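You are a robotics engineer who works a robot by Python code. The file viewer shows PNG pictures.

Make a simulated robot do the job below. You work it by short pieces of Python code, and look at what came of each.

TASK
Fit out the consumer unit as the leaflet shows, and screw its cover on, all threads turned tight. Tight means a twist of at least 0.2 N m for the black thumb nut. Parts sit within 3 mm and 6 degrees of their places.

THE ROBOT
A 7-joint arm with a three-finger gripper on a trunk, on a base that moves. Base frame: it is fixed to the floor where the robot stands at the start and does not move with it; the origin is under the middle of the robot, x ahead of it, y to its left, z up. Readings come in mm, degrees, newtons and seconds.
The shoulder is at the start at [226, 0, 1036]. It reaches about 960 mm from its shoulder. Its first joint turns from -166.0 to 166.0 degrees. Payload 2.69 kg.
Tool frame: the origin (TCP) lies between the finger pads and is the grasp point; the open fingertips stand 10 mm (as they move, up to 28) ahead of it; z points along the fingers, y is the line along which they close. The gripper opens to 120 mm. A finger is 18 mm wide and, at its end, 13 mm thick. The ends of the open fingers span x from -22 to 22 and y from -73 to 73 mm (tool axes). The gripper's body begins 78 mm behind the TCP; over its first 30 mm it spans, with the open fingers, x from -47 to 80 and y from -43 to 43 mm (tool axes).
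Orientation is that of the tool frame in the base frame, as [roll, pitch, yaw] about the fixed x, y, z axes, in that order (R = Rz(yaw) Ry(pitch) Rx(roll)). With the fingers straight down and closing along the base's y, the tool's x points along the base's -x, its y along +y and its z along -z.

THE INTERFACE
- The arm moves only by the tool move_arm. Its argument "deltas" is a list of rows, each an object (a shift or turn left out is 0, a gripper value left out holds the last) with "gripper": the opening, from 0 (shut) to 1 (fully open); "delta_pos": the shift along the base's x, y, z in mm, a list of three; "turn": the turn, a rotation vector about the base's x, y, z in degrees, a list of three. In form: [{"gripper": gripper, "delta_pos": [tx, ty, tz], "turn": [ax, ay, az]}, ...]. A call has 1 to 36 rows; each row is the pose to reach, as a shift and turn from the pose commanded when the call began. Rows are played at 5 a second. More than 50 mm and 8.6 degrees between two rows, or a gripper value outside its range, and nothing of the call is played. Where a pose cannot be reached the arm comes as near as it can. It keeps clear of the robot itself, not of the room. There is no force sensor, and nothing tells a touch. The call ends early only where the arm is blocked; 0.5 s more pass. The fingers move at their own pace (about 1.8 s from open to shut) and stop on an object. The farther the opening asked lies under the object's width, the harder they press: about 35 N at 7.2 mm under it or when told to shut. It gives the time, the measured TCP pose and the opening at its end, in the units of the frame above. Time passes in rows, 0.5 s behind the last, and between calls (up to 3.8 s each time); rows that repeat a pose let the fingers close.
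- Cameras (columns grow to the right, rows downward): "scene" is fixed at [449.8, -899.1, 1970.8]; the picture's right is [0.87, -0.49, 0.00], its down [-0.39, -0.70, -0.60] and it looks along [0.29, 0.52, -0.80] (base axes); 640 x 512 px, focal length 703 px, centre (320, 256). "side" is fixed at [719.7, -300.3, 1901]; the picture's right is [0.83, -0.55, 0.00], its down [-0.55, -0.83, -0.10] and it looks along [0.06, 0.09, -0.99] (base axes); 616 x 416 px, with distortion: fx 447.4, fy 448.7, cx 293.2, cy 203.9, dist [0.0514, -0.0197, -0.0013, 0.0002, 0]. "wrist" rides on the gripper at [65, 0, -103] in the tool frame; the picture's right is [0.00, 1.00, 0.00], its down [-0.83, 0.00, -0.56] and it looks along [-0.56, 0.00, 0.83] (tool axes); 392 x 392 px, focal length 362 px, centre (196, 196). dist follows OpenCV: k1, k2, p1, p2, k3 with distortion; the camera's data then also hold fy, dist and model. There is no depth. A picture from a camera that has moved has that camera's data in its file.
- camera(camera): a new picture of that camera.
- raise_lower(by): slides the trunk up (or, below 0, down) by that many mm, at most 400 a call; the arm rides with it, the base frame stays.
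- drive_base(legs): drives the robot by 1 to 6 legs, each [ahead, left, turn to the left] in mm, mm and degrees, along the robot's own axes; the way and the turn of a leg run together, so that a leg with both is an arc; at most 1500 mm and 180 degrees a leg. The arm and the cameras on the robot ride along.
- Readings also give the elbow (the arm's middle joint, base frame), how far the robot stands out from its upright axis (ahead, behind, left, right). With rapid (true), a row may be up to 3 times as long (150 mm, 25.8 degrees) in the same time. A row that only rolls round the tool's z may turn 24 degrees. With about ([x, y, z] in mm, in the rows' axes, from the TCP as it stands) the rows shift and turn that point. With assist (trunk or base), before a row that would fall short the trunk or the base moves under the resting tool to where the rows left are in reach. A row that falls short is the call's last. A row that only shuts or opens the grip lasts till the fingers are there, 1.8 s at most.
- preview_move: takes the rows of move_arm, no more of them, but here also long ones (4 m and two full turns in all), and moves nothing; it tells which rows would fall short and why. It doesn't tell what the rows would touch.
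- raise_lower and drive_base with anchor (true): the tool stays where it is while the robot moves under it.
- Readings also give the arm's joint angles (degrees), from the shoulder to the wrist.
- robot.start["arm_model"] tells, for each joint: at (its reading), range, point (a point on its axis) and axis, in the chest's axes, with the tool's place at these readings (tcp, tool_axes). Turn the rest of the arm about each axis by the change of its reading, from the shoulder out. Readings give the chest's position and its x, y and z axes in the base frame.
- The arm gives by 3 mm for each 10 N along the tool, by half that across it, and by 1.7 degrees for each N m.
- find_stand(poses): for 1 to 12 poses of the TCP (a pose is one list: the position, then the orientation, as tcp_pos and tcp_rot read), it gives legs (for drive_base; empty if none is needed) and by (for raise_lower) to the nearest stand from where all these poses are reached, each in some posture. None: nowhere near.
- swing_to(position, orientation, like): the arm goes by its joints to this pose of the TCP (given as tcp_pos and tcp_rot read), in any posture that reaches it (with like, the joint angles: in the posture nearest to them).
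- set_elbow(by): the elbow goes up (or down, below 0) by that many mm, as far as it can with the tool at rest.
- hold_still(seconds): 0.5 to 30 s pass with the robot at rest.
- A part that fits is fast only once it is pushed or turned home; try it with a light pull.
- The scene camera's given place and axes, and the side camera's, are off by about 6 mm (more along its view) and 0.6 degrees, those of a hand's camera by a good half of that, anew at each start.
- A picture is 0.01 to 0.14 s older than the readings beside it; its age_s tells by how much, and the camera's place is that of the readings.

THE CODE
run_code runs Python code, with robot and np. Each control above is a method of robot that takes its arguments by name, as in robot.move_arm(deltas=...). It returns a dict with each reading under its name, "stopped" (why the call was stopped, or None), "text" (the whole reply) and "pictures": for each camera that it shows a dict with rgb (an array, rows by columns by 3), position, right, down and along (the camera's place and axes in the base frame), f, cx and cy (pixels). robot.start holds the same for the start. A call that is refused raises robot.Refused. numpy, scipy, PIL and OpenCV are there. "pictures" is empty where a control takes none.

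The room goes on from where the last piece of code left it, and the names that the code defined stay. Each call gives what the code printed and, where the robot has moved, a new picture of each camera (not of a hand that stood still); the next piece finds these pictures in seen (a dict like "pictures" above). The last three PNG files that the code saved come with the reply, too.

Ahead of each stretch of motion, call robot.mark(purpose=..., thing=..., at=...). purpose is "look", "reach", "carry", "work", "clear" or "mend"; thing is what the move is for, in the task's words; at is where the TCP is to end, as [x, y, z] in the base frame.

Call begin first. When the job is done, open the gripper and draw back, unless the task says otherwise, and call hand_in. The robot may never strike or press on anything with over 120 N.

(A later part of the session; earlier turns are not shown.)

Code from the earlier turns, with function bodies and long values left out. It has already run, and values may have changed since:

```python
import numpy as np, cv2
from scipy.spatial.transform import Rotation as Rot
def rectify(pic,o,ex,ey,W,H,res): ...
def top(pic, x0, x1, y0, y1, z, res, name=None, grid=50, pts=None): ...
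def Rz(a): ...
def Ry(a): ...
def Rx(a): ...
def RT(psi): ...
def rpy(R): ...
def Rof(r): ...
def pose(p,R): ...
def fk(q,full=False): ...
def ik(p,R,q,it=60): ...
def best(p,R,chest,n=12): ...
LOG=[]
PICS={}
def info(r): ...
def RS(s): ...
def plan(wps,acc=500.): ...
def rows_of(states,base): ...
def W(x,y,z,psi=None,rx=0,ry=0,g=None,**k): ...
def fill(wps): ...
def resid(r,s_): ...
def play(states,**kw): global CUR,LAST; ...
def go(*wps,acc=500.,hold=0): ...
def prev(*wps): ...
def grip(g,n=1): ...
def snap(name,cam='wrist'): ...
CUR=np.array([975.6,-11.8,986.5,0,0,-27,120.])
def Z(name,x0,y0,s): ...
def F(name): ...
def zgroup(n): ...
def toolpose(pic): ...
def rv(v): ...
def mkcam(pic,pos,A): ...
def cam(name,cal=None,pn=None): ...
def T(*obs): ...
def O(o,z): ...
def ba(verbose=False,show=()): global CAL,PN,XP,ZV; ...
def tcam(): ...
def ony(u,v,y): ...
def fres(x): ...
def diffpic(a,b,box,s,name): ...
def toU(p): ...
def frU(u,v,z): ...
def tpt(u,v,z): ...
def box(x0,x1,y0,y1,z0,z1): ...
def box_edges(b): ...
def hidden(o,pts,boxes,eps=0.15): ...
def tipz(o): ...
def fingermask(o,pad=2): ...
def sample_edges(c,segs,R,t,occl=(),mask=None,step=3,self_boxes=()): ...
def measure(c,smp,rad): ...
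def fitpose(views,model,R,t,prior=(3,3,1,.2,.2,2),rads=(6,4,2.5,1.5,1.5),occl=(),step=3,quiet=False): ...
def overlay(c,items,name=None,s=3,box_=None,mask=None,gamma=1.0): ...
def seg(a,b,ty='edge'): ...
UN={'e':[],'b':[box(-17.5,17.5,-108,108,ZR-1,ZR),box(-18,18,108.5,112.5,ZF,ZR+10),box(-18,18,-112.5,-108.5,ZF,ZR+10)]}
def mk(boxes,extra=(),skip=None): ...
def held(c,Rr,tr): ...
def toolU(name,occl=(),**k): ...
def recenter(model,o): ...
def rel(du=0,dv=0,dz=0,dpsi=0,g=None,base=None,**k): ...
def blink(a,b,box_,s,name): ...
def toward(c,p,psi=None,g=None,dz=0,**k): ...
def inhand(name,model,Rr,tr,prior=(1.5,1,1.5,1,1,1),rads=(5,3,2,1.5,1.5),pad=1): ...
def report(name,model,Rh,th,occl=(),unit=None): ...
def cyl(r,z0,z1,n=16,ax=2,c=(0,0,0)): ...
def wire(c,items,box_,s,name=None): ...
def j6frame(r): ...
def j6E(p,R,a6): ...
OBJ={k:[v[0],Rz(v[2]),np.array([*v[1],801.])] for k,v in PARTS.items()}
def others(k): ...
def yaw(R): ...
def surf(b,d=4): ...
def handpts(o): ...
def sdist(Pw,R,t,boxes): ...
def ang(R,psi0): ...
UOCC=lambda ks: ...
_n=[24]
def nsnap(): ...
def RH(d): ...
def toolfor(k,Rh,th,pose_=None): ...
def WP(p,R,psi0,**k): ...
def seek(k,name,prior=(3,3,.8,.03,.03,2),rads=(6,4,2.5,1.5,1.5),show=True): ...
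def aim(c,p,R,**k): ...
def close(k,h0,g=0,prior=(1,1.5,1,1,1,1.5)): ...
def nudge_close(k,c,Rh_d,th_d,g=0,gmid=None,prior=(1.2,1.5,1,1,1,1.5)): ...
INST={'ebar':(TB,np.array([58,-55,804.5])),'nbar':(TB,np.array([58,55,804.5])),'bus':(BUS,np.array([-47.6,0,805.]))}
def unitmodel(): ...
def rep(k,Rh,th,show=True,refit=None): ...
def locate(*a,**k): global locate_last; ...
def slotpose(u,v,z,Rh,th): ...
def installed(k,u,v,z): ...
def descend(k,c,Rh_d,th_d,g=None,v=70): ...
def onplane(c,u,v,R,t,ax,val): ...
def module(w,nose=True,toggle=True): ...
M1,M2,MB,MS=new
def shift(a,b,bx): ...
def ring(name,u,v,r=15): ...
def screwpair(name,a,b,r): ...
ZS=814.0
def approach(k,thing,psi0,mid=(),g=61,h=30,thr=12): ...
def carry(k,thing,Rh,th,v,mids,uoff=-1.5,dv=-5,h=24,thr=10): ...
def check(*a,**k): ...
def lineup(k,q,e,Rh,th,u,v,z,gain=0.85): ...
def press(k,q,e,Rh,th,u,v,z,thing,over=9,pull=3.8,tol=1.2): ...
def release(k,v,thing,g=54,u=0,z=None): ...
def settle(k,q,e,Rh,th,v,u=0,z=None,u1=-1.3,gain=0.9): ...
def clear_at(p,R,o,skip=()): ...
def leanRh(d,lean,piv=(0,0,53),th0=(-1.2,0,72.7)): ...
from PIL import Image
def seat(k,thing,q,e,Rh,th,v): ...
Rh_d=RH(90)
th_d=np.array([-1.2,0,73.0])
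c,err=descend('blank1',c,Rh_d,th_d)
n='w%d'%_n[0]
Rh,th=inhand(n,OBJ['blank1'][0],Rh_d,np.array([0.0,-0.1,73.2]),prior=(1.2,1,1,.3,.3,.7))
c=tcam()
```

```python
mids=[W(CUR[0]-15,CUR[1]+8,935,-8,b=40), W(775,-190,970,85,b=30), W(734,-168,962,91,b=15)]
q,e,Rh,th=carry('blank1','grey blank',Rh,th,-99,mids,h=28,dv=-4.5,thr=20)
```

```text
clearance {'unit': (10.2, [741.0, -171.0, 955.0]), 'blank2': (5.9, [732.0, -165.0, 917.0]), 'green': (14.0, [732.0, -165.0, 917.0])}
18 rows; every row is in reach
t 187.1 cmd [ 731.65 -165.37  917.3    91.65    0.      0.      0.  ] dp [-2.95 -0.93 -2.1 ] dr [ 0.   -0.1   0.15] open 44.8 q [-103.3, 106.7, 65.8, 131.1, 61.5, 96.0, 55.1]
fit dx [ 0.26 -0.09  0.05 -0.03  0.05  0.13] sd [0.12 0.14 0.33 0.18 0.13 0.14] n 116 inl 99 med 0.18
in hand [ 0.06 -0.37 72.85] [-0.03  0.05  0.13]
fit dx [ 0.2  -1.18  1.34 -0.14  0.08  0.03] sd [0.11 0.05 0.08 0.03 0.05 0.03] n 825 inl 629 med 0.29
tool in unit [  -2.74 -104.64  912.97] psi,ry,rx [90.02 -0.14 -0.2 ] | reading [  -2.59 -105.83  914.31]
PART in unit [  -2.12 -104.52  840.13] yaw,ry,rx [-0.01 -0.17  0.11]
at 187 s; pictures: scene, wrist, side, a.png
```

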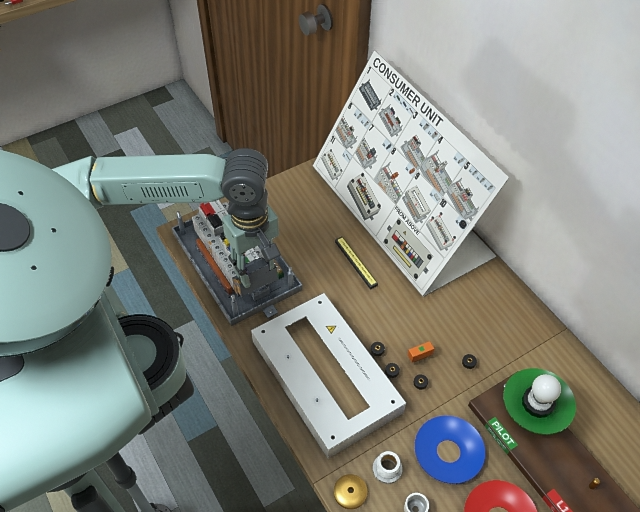

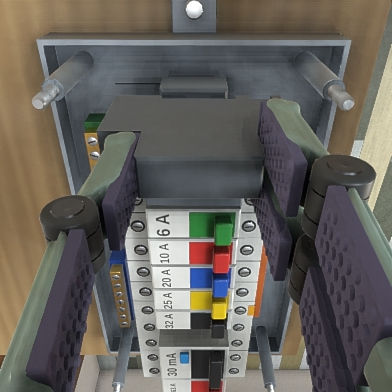

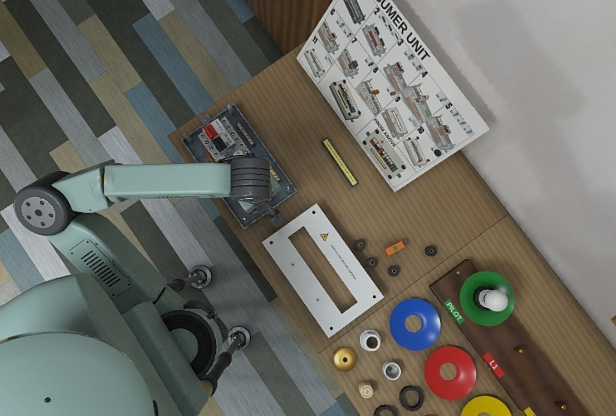

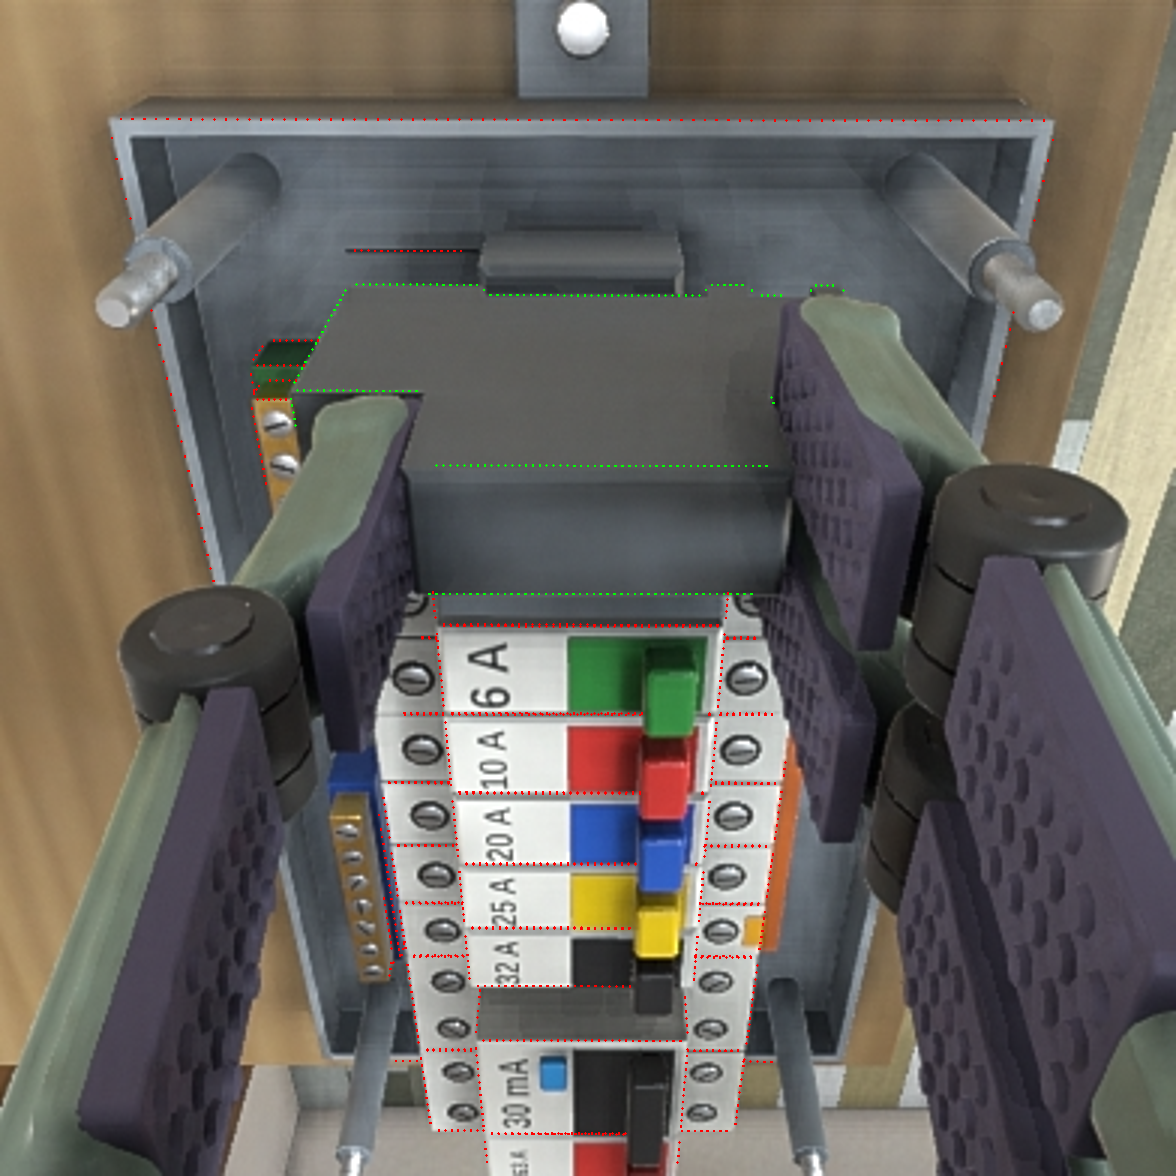

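```python
go(rel(-1.4-q[0],-98.4-q[1],835.8-q[2],0,v=25,b=1.0), rel(-0.9-q[0],-98.4-q[1],829-q[2],0,v=18,b=1.0), rel(-0.2-q[0],-98.7-q[1],825-q[2],0,v=18))
q,e,Rh,th=rep('blank1',Rh,th)
```

```text
t 188.6 cmd [ 733.37 -159.49  902.17   91.65    0.      0.      0.  ] dp [-2.17  0.89  3.13] dr [-0.1   0.1   0.45] open 44.8 q [-103.2, 105.9, 67.6, 130.8, 63.2, 95.7, 56.0]
fit dx [-0.11  0.07  1.62 -0.03  0.13  0.12] sd [0.09 0.05 0.07 0.03 0.05 0.03] n 847 inl 719 med 0.34
tool in unit [  0.02 -97.88 903.92] psi,ry,rx [90.04  0.12 -0.04] | reading [ -0.09 -97.81 905.54]
PART in unit [  0.44 -98.1  831.07] yaw,ry,rx [ 0.01 -0.01 -0.15]
at 189 s; pictures: scene, wrist, side, a.png
```

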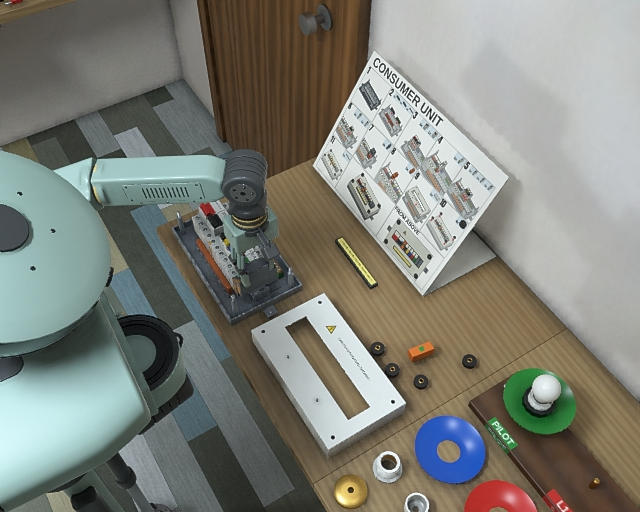

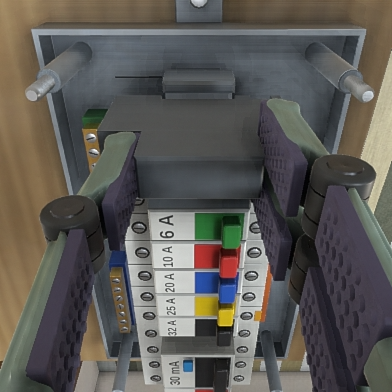

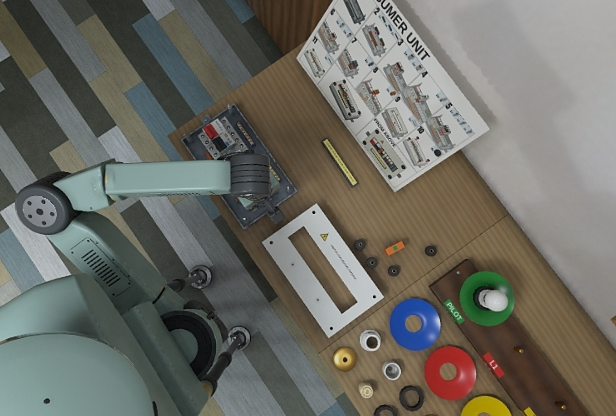

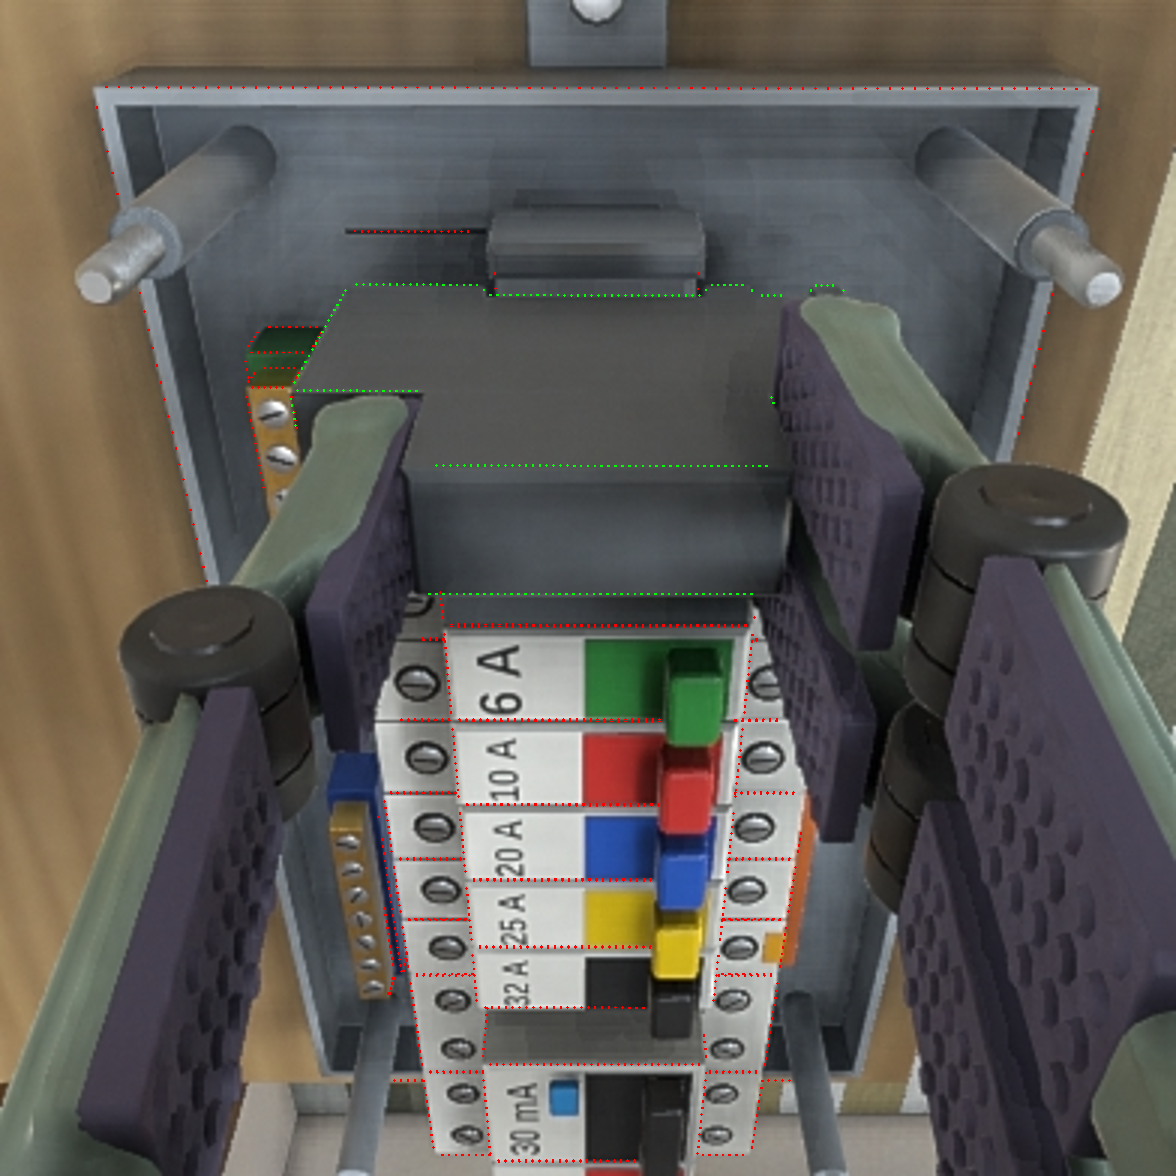

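```python
robot.mark(purpose='mend',thing='grey blank',at=list(slotpose(0,-99,ZS+11,Rh,th)[0]))
go(rel(-0.8,-0.3,6,0,v=25,b=1.0), rel(-2.6,-0.5,6,0,v=15,b=1.0), rel(-2.6,-0.6,0.5,0,v=18,b=1.0), rel(-1.0,-0.6,-1.5,0,v=15))
q,e,Rh,th=rep('blank1',Rh,th)
```

```text
t 189.7 cmd [ 732.39 -160.12  900.67   91.65    0.      0.      0.  ] dp [-2.19  0.42 -1.57] dr [-0.1  -0.    0.35] open 44.8 q [-103.4, 105.4, 68.2, 131.5, 64.0, 95.2, 55.8]
fit dx [-0.99 -0.87  1.61 -0.03  0.17  0.17] sd [0.08 0.05 0.06 0.03 0.05 0.03] n 813 inl 647 med 0.30
tool in unit [ -0.76 -98.11 897.57] psi,ry,rx [89.95  0.09 -0.14] | reading [ -1.78 -98.94 899.18]
PART in unit [ -0.22 -98.28 824.72] yaw,ry,rx [-0.08 -0.11 -0.12]
at 190 s; pictures: scene, wrist, side, a.png
```

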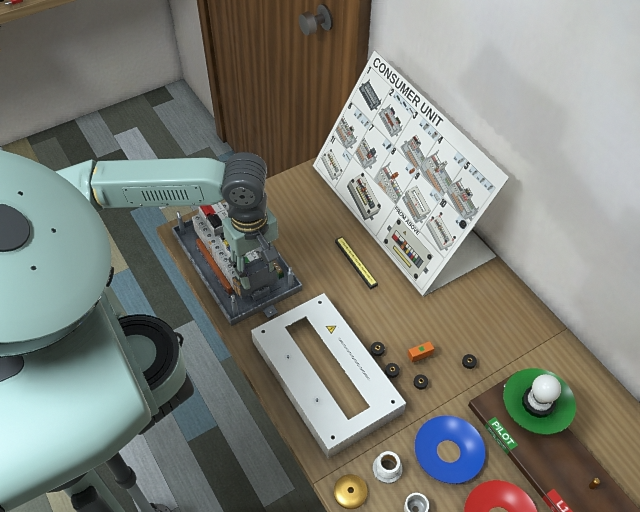

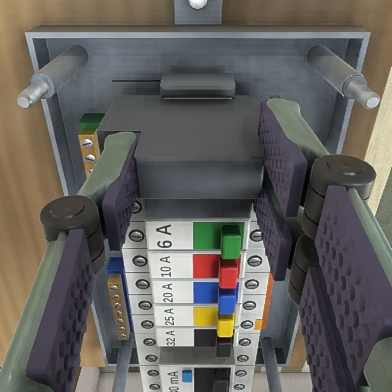

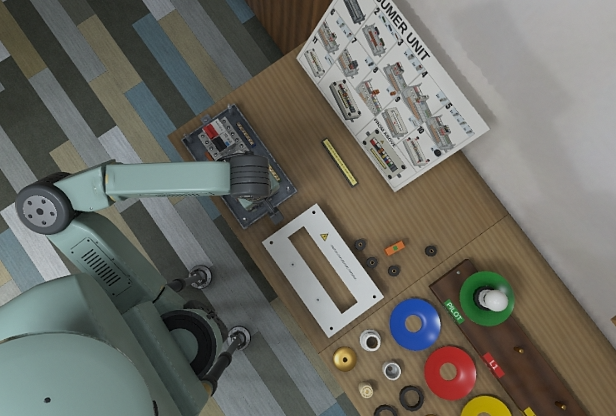

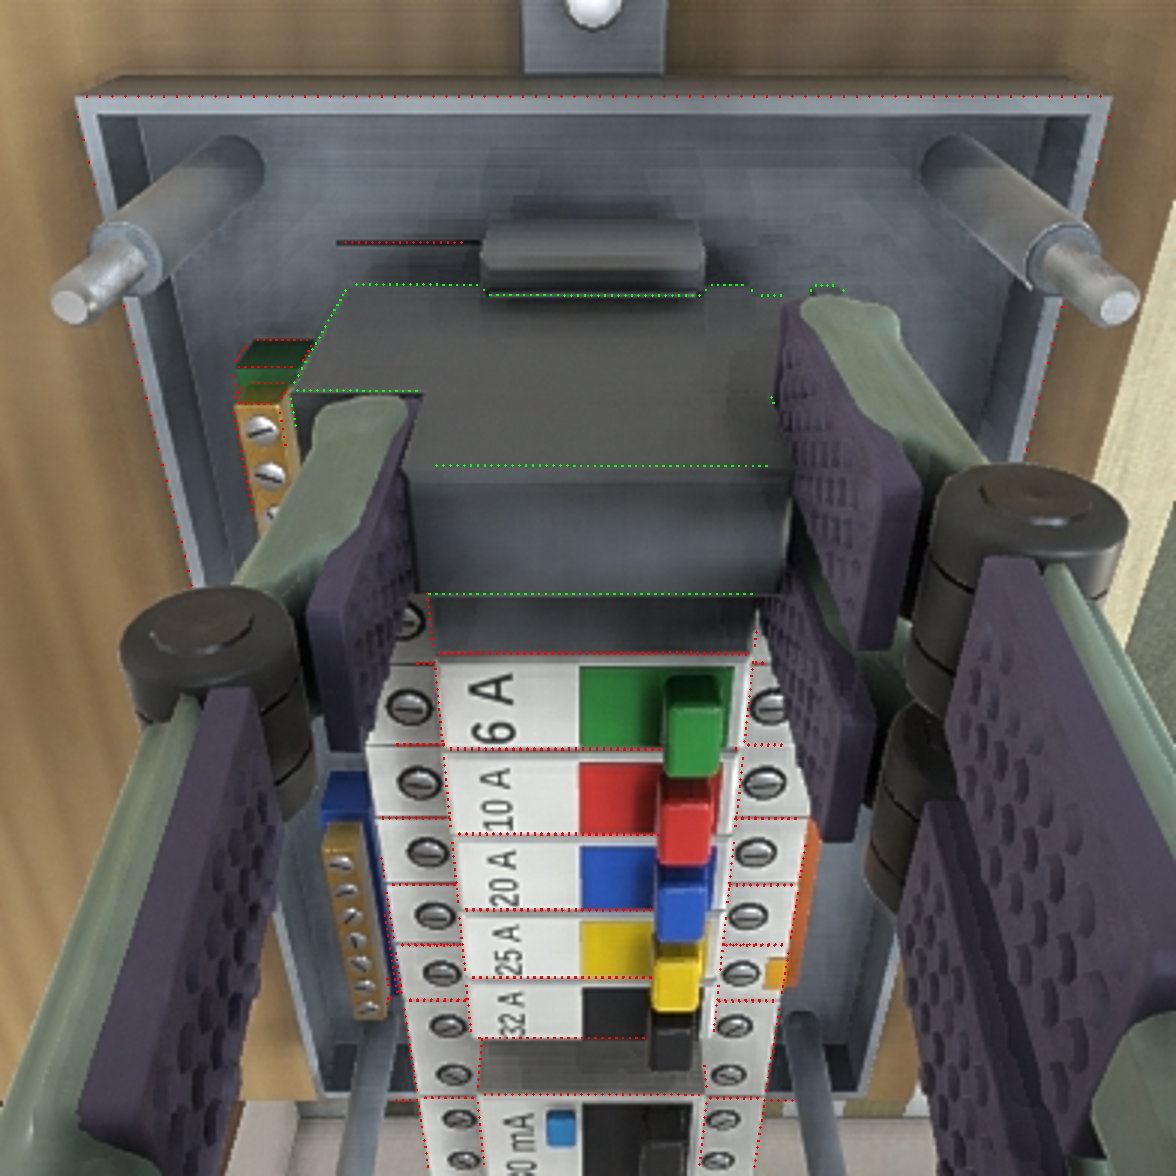

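```python
ok,q,e,R2,t2=press('blank1',q,e,Rh,th,0.1,-98.7,ZS,'grey blank'); print(ok)
```

```text
t 190.9 cmd [ 732.72 -160.53  880.95   91.69    0.      0.      0.  ] dp [-1.22  1.83  6.45] dr [-0.1  -0.1   0.21] open 44.8 q [-103.3, 104.5, 70.0, 132.3, 65.7, 94.3, 55.5]
fit dx [-0.3  -0.34  0.56  0.03  0.25  0.05] sd [0.12 0.16 0.34 0.24 0.12 0.14] n 126 inl 117 med 0.17
in hand [-0.24 -0.71 73.41] [0.03 0.25 0.05]
fit dx [ 0.33  0.64  1.43 -0.21  0.11  0.04] sd [0.08 0.04 0.06 0.03 0.05 0.04] n 822 inl 632 med 0.31
tool in unit [ -0.43 -98.36 885.1 ] psi,ry,rx [90.05 -0.1  -0.23] | reading [ -0.08 -97.73 886.54]
PART in unit [  0.58 -97.99 811.69] yaw,ry,rx [-0.04 -0.24 -0.18]
t 192.0 cmd [ 732.72 -160.53  893.75   91.69    0.      0.      0.  ] dp [-1.82  0.93 -1.15] dr [-0.2  -0.11  0.11] open 44.8 q [-103.5, 104.7, 69.1, 132.1, 65.0, 94.7, 55.8]
fit dx [-0.14 -0.99  1.97  0.1   0.2   0.05] sd [0.08 0.05 0.06 0.04 0.05 0.03] n 710 inl 620 med 0.29
tool in unit [ -0.8  -97.44 890.07] psi,ry,rx [89.9   0.3  -0.33] | reading [ -0.98 -98.42 892.04]
PART in unit [  0.33 -97.59 816.67] yaw,ry,rx [-0.18 -0.33 -0.58]
rise under pull 4.97
False
at 192 s; pictures: scene, wrist, side, a.png
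```

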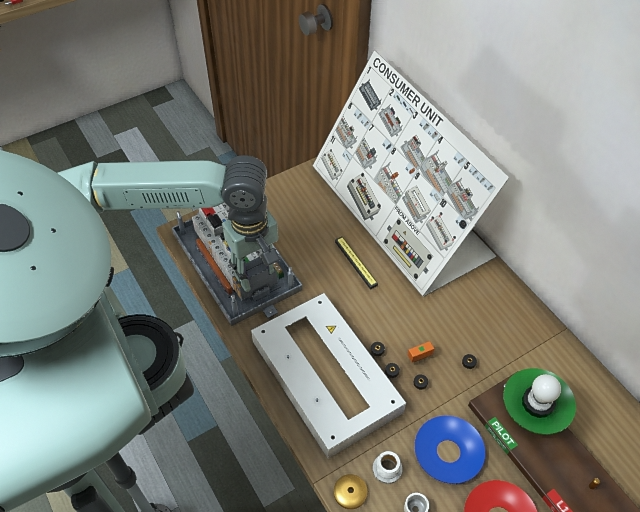

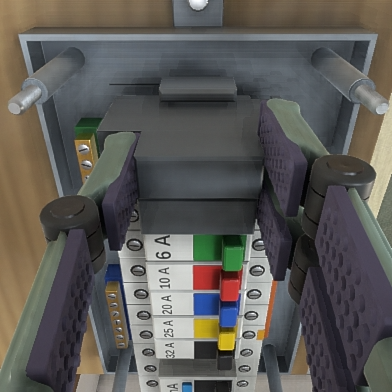

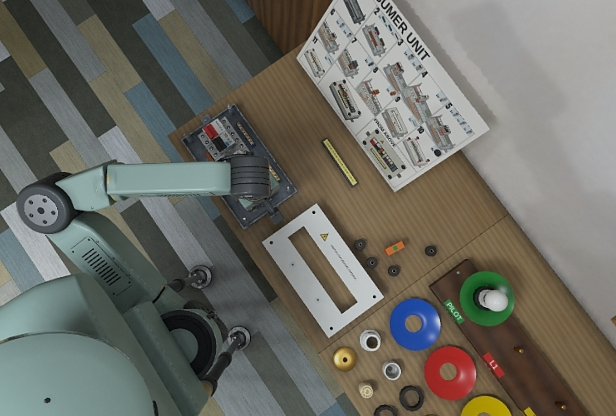

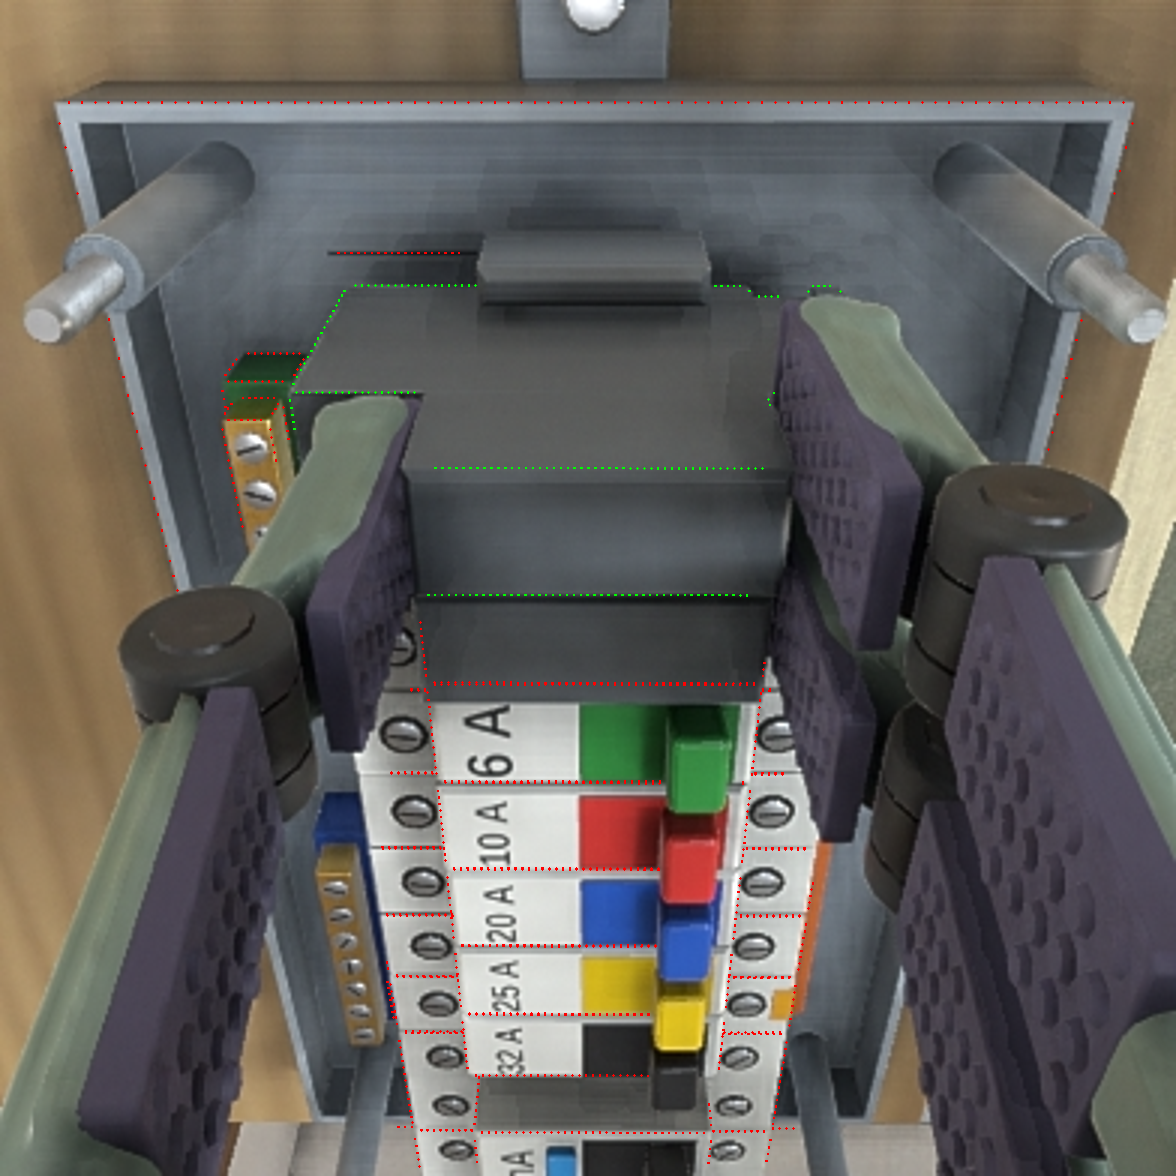

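```python
N=_n[0]; print(N)
ims=[]
for k in (N-4,N-3,N-2,N-1,N):
    ims.append(np.array(Image.fromarray(PICS['w%d'%k]['rgb']).crop((120,60,290,330)).resize((340,540),Image.LANCZOS)))
Image.fromarray(np.concatenate(ims,1)).save('a.png')
Image.fromarray(PICS['w%d'%(N-1)]['rgb']).resize((1176,1176),Image.LANCZOS).save('b.png')
for l in LOG[-8:]: print(l[0],l[1],l[3])
```

```text
110
[ 958.91 -322.89  905.16  -18.39    0.     -0.     61.  ] [-3.51  1.69 -2.56] 60.6
[ 960.96 -324.16  875.9   -18.85    0.      0.     61.  ] [-4.16  2.06 -0.4 ] 60.6
[ 960.95 -324.78  874.81  -19.03    0.02    0.02    0.  ] [-1.45  1.38 -0.11] 44.8
[ 731.65 -165.37  917.3    91.65    0.      0.      0.  ] [-2.95 -0.93 -2.1 ] 44.8
[ 733.37 -159.49  902.17   91.65    0.      0.      0.  ] [-2.17  0.89  3.13] 44.8
[ 732.39 -160.12  900.67   91.65    0.      0.      0.  ] [-2.19  0.42 -1.57] 44.8
[ 732.72 -160.53  880.95   91.69    0.      0.      0.  ] [-1.22  1.83  6.45] 44.8
[ 732.72 -160.53  893.75   91.69    0.      0.      0.  ] [-1.82  0.93 -1.15] 44.8
at 192 s; pictures: a.png, b.png
```

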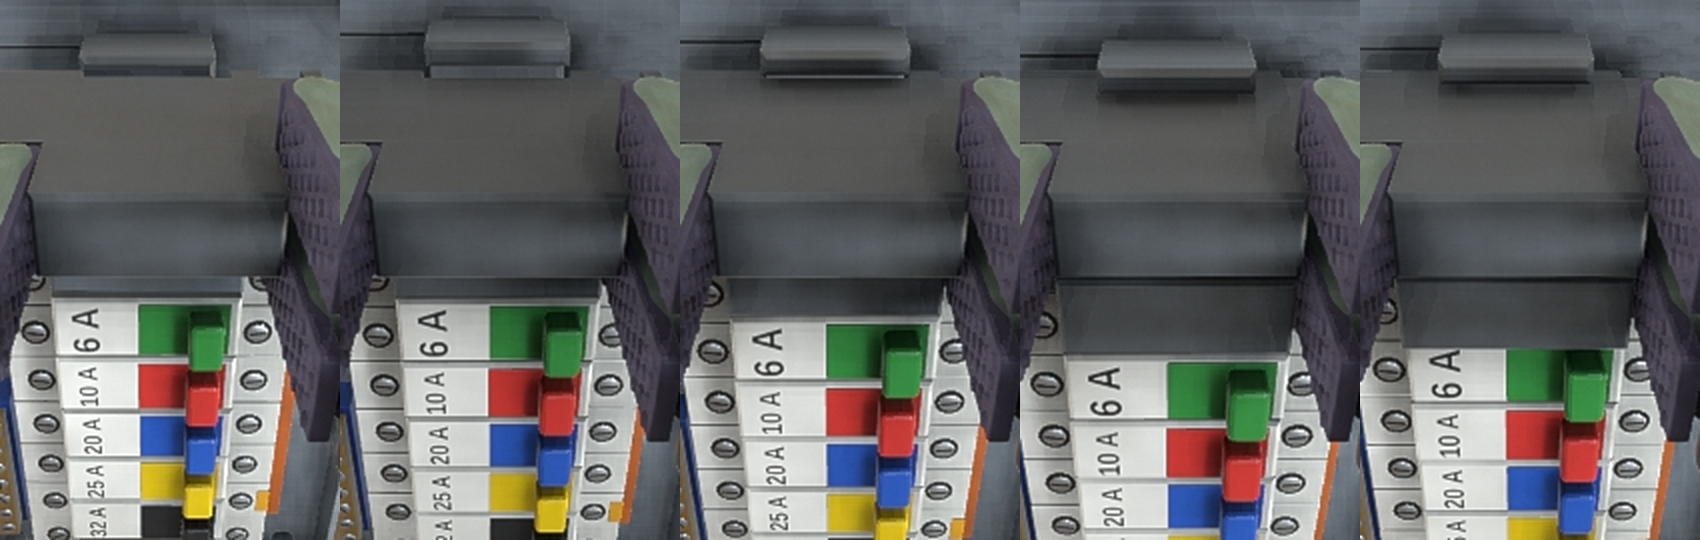

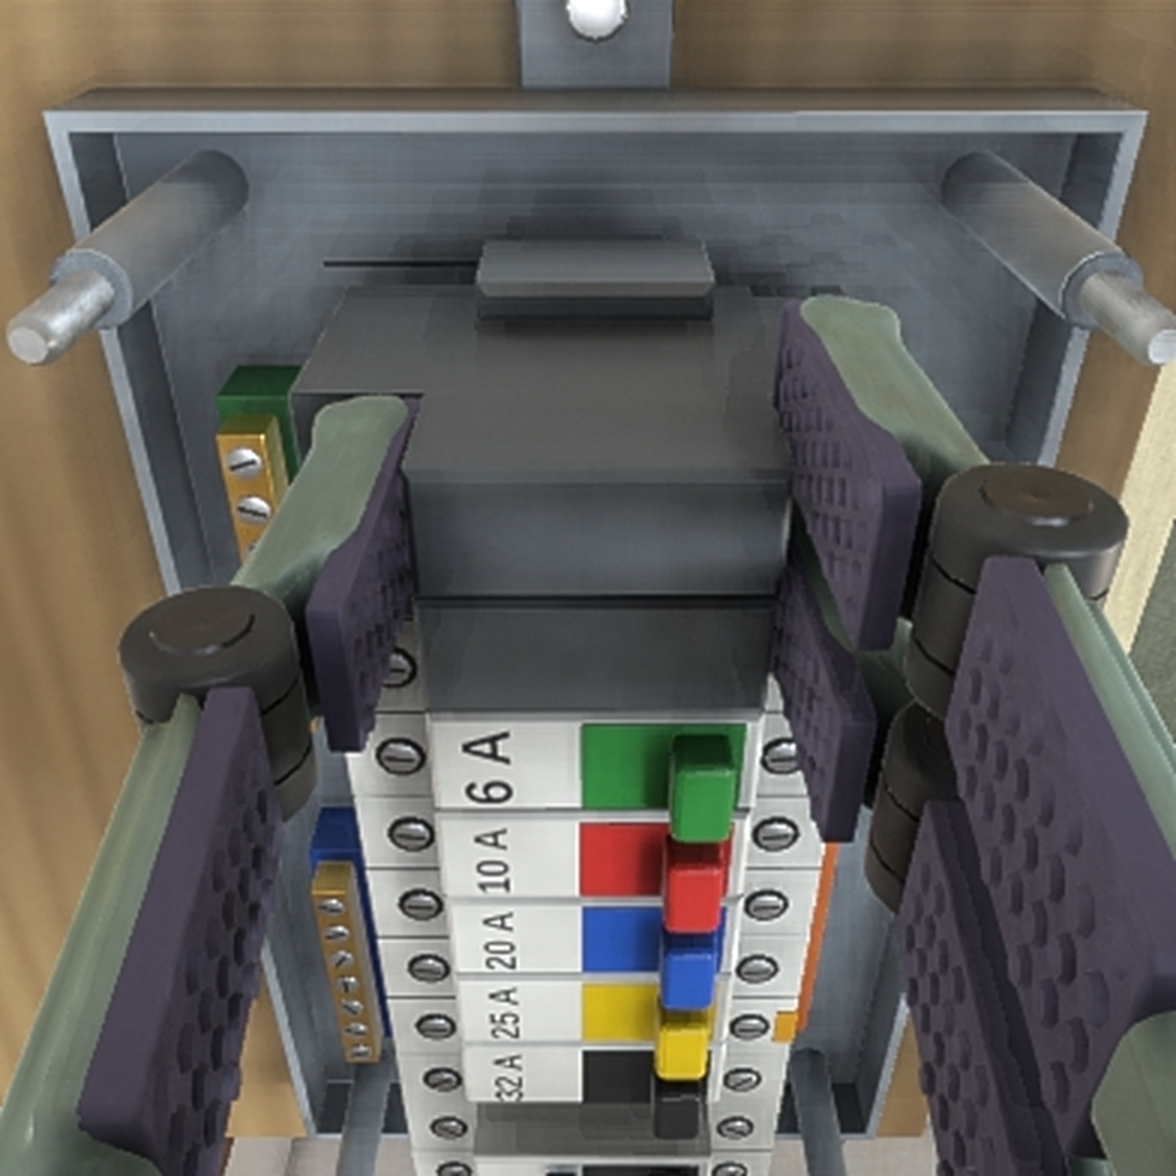

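```python
for i,l in enumerate(LOG):
    u=toU(l[0][:3]); 
    if abs(u[0])<15 and abs(u[1])<125 and l[0][6]==0:
        a=toU(l[0][:3]+l[1]); print(i,'cmdU',u.round(1),'psi %.1f'%l[0][3],'actU',a.round(1),'d',(a-u).round(1),'dr',l[2],'open',l[3])
```

```text
33 cmdU [  0.5  87.2 910.6] psi 182.1 actU [ -1.   87.9 909.4] d [-1.6  0.7 -1.2] dr [ 0.01 -0.2   0.37] open 36.0
34 cmdU [  2.6  88.2 899.2] psi 181.5 actU [  2.2  90.  898.8] d [-0.3  1.7 -0.4] dr [-0.3  -0.11  0.46] open 36.0
35 cmdU [  1.1  88.  885. ] psi 181.5 actU [ -1.2  90.3 888.3] d [-2.3  2.3  3.3] dr [-0.2  -0.01  0.46] open 36.0
36 cmdU [  1.3  88.  879.5] psi 181.5 actU [ -1.1  90.3 888.3] d [-2.4  2.3  8.8] dr [-0.2  -0.01  0.46] open 36.0
37 cmdU [  1.3  88.  891.9] psi 181.5 actU [ -1.1  90.3 888.3] d [-2.4  2.3 -3.6] dr [-0.2  -0.01  0.46] open 36.0
42 cmdU [  0.6  41.2 908.3] psi 91.6 actU [ -1.9  42.4 907.9] d [-2.5  1.2 -0.4] dr [ 0.01 -0.2  -0.04] open 44.7
43 cmdU [  1.4  46.8 897.2] psi 92.0 actU [ -0.8  47.9 895.2] d [-2.2  1.1 -2. ] dr [ 0.01 -0.3   0.42] open 44.7
44 cmdU [  1.1  48.  883.1] psi 91.8 actU [ -0.6  49.6 887.6] d [-1.7  1.6  4.5] dr [-0.11  0.2   0.37] open 44.7
45 cmdU [  1.1  48.  893.6] psi 91.8 actU [ -0.6  49.6 887.6] d [-1.7  1.6 -6. ] dr [-0.11  0.2   0.37] open 44.7
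50 cmdU [  0.3  19.9 886.5] psi 92.1 actU [ -2.7  21.6 884.4] d [-3.   1.7 -2.1] dr [0.1  0.1  0.36] open 79.8
51 cmdU [  0.4  23.6 875. ] psi 91.8 actU [ -0.4  25.7 873.5] d [-0.8  2.2 -1.5] dr [-0.   0.   0.2] open 79.8
52 cmdU [  1.6  23.9 860.1] psi 91.9 actU [  0.3  26.  865.1] d [-1.3  2.1  5. ] dr [0.19 0.21 0.33] open 79.8
53 cmdU [  1.6  23.9 870.6] psi 91.9 actU [ -0.8  24.3 868.7] d [-2.4  0.4 -1.9] dr [-0.21  0.19  0.13] open 79.8
54 cmdU [  1.6  24.4 854.6] psi 91.9 actU [  1.   24.9 863.5] d [-0.7  0.5  8.9] dr [ 0.   -0.    0.13] open 79.8
55 cmdU [  1.6  24.4 869.8] psi 91.9 actU [ -0.4  26.2 866.4] d [-2.   1.8 -3.4] dr [-0.21  0.29  0.13] open 79.8
56 cmdU [  1.6  24.4 851.2] psi 91.9 actU [ -0.5  25.4 862.6] d [-2.1  1.  11.4] dr [ 0.21 -0.29  0.13] open 79.8
57 cmdU [  1.6  24.4 867.9] psi 91.9 actU [ -0.7  25.5 864.6] d [-2.3  1.1 -3.3] dr [-0.3   0.09  0.23] open 79.8
58 cmdU [  1.6  24.4 856.6] psi 91.9 actU [  0.4  26.  862.1] d [-1.2  1.6  5.5] dr [0.09 0.3  0.23] open 79.8
59 cmdU [  1.6  24.4 866. ] psi 91.9 actU [  0.3  26.1 862.2] d [-1.3  1.7 -3.8] dr [-0.1   0.1   0.13] open 79.8
60 cmdU [  1.6  22.4 865. ] psi 91.9 actU [  0.3  25.9 862.5] d [-1.3  3.5 -2.5] dr [-0.1   0.1   0.13] open 79.8
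61 cmdU [  1.6  19.9 865. ] psi 91.9 actU [ -0.5  22.5 863.1] d [-2.1  2.6 -1.9] dr [-0.    0.1   0.13] open 79.8
62 cmdU [  1.6  23.5 878. ] psi 91.9 actU [ -0.3  24.6 875.2] d [-2.   1.1 -2.8] dr [-0.41  0.19  0.23] open 79.8
63 cmdU [  1.3  25.1 854.6] psi 91.9 actU [  0.3  25.7 863.1] d [-1.   0.6  8.5] dr [0.1  0.1  0.13] open 79.8
64 cmdU [  1.3  25.1 868.9] psi 91.9 actU [  0.4  25.7 863.2] d [-0.9  0.6 -5.7] dr [0.1  0.1  0.13] open 79.8
69 cmdU [  1.3   1.6 906.9] psi 91.7 actU [ -1.9   3.8 906. ] d [-3.2  2.2 -0.9] dr [-0.3  -0.11  0.45] open 44.9
70 cmdU [  2.    5.1 899.6] psi 91.4 actU [  1.    6.9 898.6] d [-0.9  1.8 -1. ] dr [-0.4  -0.01  0.18] open 44.9
71 cmdU [  1.2   6.8 879.1] psi 91.5 actU [  0.4   7.9 886.3] d [-0.8  1.1  7.2] dr [-0.3  -0.01  0.15] open 45.2
72 cmdU [  1.2   6.8 891.9] psi 91.5 actU [  0.5   7.9 886.3] d [-0.7  1.1 -5.6] dr [-0.3  -0.01  0.15] open 45.2
77 cmdU [ -0.1 -16.9 913. ] psi 91.8 actU [ -3.  -16.2 911.5] d [-2.9  0.7 -1.5] dr [-0.3  -0.01  0.29] open 44.8
78 cmdU [  1.8 -11.5 901.2] psi 91.7 actU [  0.2  -9.7 900.5] d [-1.6  1.8 -0.7] dr [-0.31  0.29  0.64] open 44.8
79 cmdU [  2.1 -11.8 879. ] psi 91.5 actU [ -0.6 -11.1 885.5] d [-2.7  0.7  6.5] dr [-0.1  -0.    0.43] open 44.8
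80 cmdU [  2.1 -11.8 891.8] psi 91.5 actU [ -0.5 -11.  885.6] d [-2.6  0.8 -6.2] dr [-0.2   0.09  0.43] open 44.8
85 cmdU [  0.3 -34.4 914.4] psi 91.9 actU [ -2.3 -33.3 915.5] d [-2.6  1.1  1.1] dr [-0.5  -0.02  0.28] open 44.4
86 cmdU [  1.6 -30.1 899.8] psi 91.9 actU [ -0.9 -27.9 899.7] d [-2.5  2.2 -0.1] dr [-0.31  0.19  0.38] open 44.4
87 cmdU [  2.1 -30.2 879.9] psi 91.9 actU [  0.2 -28.1 888.3] d [-1.8  2.1  8.4] dr [-0.3  -0.01  0.24] open 44.4
88 cmdU [  2.1 -30.2 892.7] psi 91.9 actU [  0.3 -28.1 888.3] d [-1.7  2.1 -4.4] dr [-0.3  -0.01  0.24] open 44.4
93 cmdU [  0.6 -52.2 913.9] psi 91.9 actU [ -0.5 -50.2 911.5] d [-1.   2.  -2.4] dr [-0.19 -0.21  0.17] open 44.9
94 cmdU [  0.4 -47.7 901.1] psi 91.9 actU [ -0.4 -45.8 900.2] d [-0.8  1.8 -0.9] dr [-0.19 -0.21  0.2 ] open 44.9
95 cmdU [  0.6 -47.3 880.3] psi 91.9 actU [ -0.2 -46.8 887.6] d [-0.8  0.5  7.3] dr [-0.2  -0.11  0.23] open 44.9
96 cmdU [  0.6 -47.3 893.1] psi 91.9 actU [ -0.1 -46.9 887.6] d [-0.7  0.4 -5.5] dr [-0.1  -0.1   0.23] open 44.9
101 cmdU [  0.5 -70.5 913.8] psi 91.7 actU [  0.7 -70.5 911.3] d [ 0.2  0.  -2.5] dr [-0.4   0.09  0.29] open 44.7
102 cmdU [  0.3 -64.9 901.5] psi 91.6 actU [ -0.3 -64.6 901.4] d [-0.6  0.2 -0.1] dr [-0.29 -0.41  0.4 ] open 44.7
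103 cmdU [  0.4 -65.6 880.2] psi 91.5 actU [ -0.3 -65.1 888.2] d [-0.6  0.5  8. ] dr [-0.39 -0.41  0.46] open 44.7
104 cmdU [  0.4 -65.6 893. ] psi 91.5 actU [ -0.3 -65.1 888.2] d [-0.6  0.5 -4.8] dr [-0.39 -0.41  0.46] open 44.7
109 cmdU [  0.3 -92.2 913.5] psi 91.5 actU [ -1.6 -90.8 913.9] d [-1.8  1.4  0.4] dr [-0.22 -0.21 -0.08] open 44.8
110 cmdU [  0.9 -86.9 899.1] psi 91.7 actU [ -0.9 -86.6 898.6] d [-1.8  0.3 -0.5] dr [-0.22 -0.08  0.17] open 44.8
111 cmdU [  0.9 -86.4 880.9] psi 91.6 actU [ -0.6 -87.2 887.5] d [-1.5 -0.8  6.6] dr [ 0.29 -0.37  0.38] open 44.8
112 cmdU [  0.9 -86.4 893.7] psi 91.6 actU [ -0.5 -86.7 887.5] d [-1.4 -0.3 -6.2] dr [-0.42 -0.1   0.25] open 44.8
117 cmdU [   0.2 -104.9  917.3] psi 91.7 actU [  -2.8 -105.8  915.2] d [-3.  -0.8 -2.1] dr [ 0.   -0.1   0.15] open 44.8
118 cmdU [  2.1 -99.1 902.2] psi 91.7 actU [ -0.  -98.2 905.3] d [-2.1  1.   3.1] dr [-0.1   0.1   0.45] open 44.8
119 cmdU [  1.1 -99.7 900.7] psi 91.7 actU [ -1.1 -99.2 899.1] d [-2.2  0.5 -1.6] dr [-0.1  -0.    0.35] open 44.8
120 cmdU [   1.4 -100.1  880.9] psi 91.7 actU [  0.3 -98.3 887.4] d [-1.2  1.9  6.5] dr [-0.1  -0.1   0.21] open 44.8
121 cmdU [   1.4 -100.1  893.7] psi 91.7 actU [ -0.4 -99.1 892.6] d [-1.8  1.  -1.1] dr [-0.2  -0.11  0.11] open 44.8
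at 192 s; pictures: none, as the robot has not moved
```

```python
for k,P in PICS.items():
    if k.startswith('w') and 78<P['open']<82:
        c=cam(k); print(k,toU(c['p']).round(1),P['open'])
print(INST.keys()); print([ (np.round(b[0],1).tolist(),np.round(b[1],1).tolist()) for b in MS['b']]); print([ (np.round(b[0],1).tolist(),np.round(b[1],1).tolist()) for b in MB['b']])
```

```text
Traceback (most recent call last):
  File "code126", line 2, in <module>
    if k.startswith('w') and 78<P['open']<82:
                                ~^^^^^^^^
KeyError: 'open'
at 192 s; pictures: none, as the robot has not moved
```

```python
for k,P in PICS.items():
    if k.startswith('w') and 78<P.get('open',0)<82:
        c=cam(k); print(k,toU(c['p']).round(1),P['open'])
print(INST.keys()); print([ (np.round(b[0],1).tolist(),np.round(b[1],1).tolist()) for b in MS['b']]); print([ (np.round(b[0],1).tolist(),np.round(b[1],1).tolist()) for b in MB['b']])
```

```text
w45 [205.8 122.7 850.6] 79.8
w46 [ -2.1  21.6 884.3] 79.8
w47 [ -0.7  25.7 873.3] 79.8
w48 [ -0.1  26.3 864.8] 79.8
w49 [ -1.   25.4 869.1] 79.8
w50 [  0.7  26.  863.1] 79.8
w51 [ -0.2  27.3 866.4] 79.8
w52 [ -0.5  25.7 862.3] 79.8
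w53 [ -0.8  26.2 864.1] 79.8
w54 [ -0.1  27.  862.5] 79.8
w55 [ -0.3  26.6 862.7] 79.8
w56 [ -0.2  26.5 863. ] 79.8
w57 [ -1.1  23.2 863.5] 79.8
w58 [ -0.9  24.9 874.6] 79.8
w59 [ -0.5  26.8 862.4] 79.8
w60 [ -0.4  26.8 862.5] 79.8
dict_keys(['ebar', 'nbar', 'bus', 'main', 'rcd', 'spd', 'black', 'yellow', 'blue', 'red', 'green', 'blank2'])
[([-40.0, -8.8, 5.0], [40.0, 8.8, 42.4]), ([17.8, -8.8, 0.0], [40.0, 8.8, 5.0]), ([-25.3, -8.8, 0.0], [-17.8, 8.8, 5.0]), ([-40.0, -8.8, 0.0], [-34.8, 8.8, 5.0])]
[([-40.0, -8.8, 5.0], [40.0, 8.8, 42.4]), ([17.8, -8.8, 0.0], [40.0, 8.8, 5.0]), ([-25.3, -8.8, 0.0], [-17.8, 8.8, 5.0]), ([-40.0, -8.8, 0.0], [-34.8, 8.8, 5.0]), ([-22.5, -8.8, 42.4], [22.5, 8.8, 63.4])]
at 192 s; pictures: none, as the robot has not moved
```

```python
import io,contextlib
def umodel(keys):
    e=list(UN['e']); b=list(UN['b'])
    for k in keys:
        m,t=INST[k]; b+=[x+t for x in m['b']]
        if k!='bus': e+=[(a+t,c_+t,ty) for a,c_,ty in m['e']]
    return {'e':e,'b':b}
um=umodel(['ebar','nbar','bus','main','rcd'])
Rs=RH(90); ts=np.array([-1.0,-0.3,49.8])
for k in range(46,61):
    n='w%d'%k
    with contextlib.redirect_stdout(io.StringIO()):
        Rs,ts=inhand(n,MS,Rs,ts,prior=(1,1,1.5,.5,.5,.5))
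        q_,e_=report(n,MS,Rs,ts,unit=um)
    print(n,'inhand',ts,Rot.from_matrix(Rs@RH(90).T).as_rotvec(degrees=True),'part',q_,e_)
ims=[np.array(Image.fromarray(PICS['w%d'%k]['rgb']).crop((40,60,352,300)).resize((780,600),Image.LANCZOS)) for k in (48,50,54,59)]
Image.fromarray(np.concatenate([np.concatenate(ims[:2],1),np.concatenate(ims[2:],1)],0)).save('a.png')
```

```text
w46 inhand [-1.05 -0.16 50.47] [-0.06  0.38  0.17] part [ -1.66  21.86 833.  ] [ 0.49  0.09 -0.29]
w47 inhand [-0.92 -0.15 49.84] [-0.23 -0.36  0.24] part [ -1.21  26.57 822.42] [-0.12  0.21  0.37]
w48 inhand [-0.87 -0.35 50.  ] [ 0.03 -0.12  0.09] part [  0.07  26.76 813.8 ] [0.29 0.04 0.37]
w49 inhand [-1.05 -0.25 50.27] [-0.05  0.17  0.34] part [ -0.14  26.34 817.48] [-0.1   0.07 -0.24]
w50 inhand [-0.98 -0.32 50.1 ] [ 0.12 -0.18  0.32] part [ -0.01  26.93 813.27] [-0.13 -0.25  0.27]
w51 inhand [-1.05 -0.29 50.27] [0.03 0.25 0.35] part [ -0.18  27.34 816.03] [-0.11  0.05 -0.37]
w52 inhand [-0.89 -0.11 48.45] [-0.16 -0.01  0.37] part [ -0.16  27.04 813.31] [-0.18 -0.2   0.29]
w53 inhand [-0.85 -0.2  48.66] [0.07 0.59 0.25] part [ -0.15  27.16 814.26] [ 0.02 -0.17 -0.77]
w54 inhand [-1.05 -0.16 49.13] [-0.15  0.72  0.26] part [ -0.28  27.57 812.93] [-0.05  0.28 -0.51]
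w55 inhand [-1.43  0.28 49.95] [-0.11  0.78  0.24] part [ -0.6   27.85 812.15] [-0.01  0.01 -0.78]
w56 inhand [-0.84 -0.19 48.36] [0.11 0.46 0.28] part [ -0.19  27.24 814.01] [-0.11 -0.19 -0.48]
w57 inhand [-0.89 -0.16 48.55] [0.05 0.52 0.32] part [ -0.17  24.34 813.75] [-0.07 -0.14 -0.39]
w58 inhand [-0.86 -0.16 48.51] [0.02 0.5  0.27] part [ -0.22  25.53 825.27] [ 0.05 -0.05 -0.71]
w59 inhand [-1.01 -0.31 48.62] [0.07 0.31 0.14] part [  0.07  27.43 813.22] [ 0.08 -0.16 -0.21]
w60 inhand [-0.99 -0.35 48.59] [0.14 0.32 0.17] part [  0.14  27.32 813.31] [ 0.06 -0.23 -0.26]
at 192 s; pictures: a.png
```

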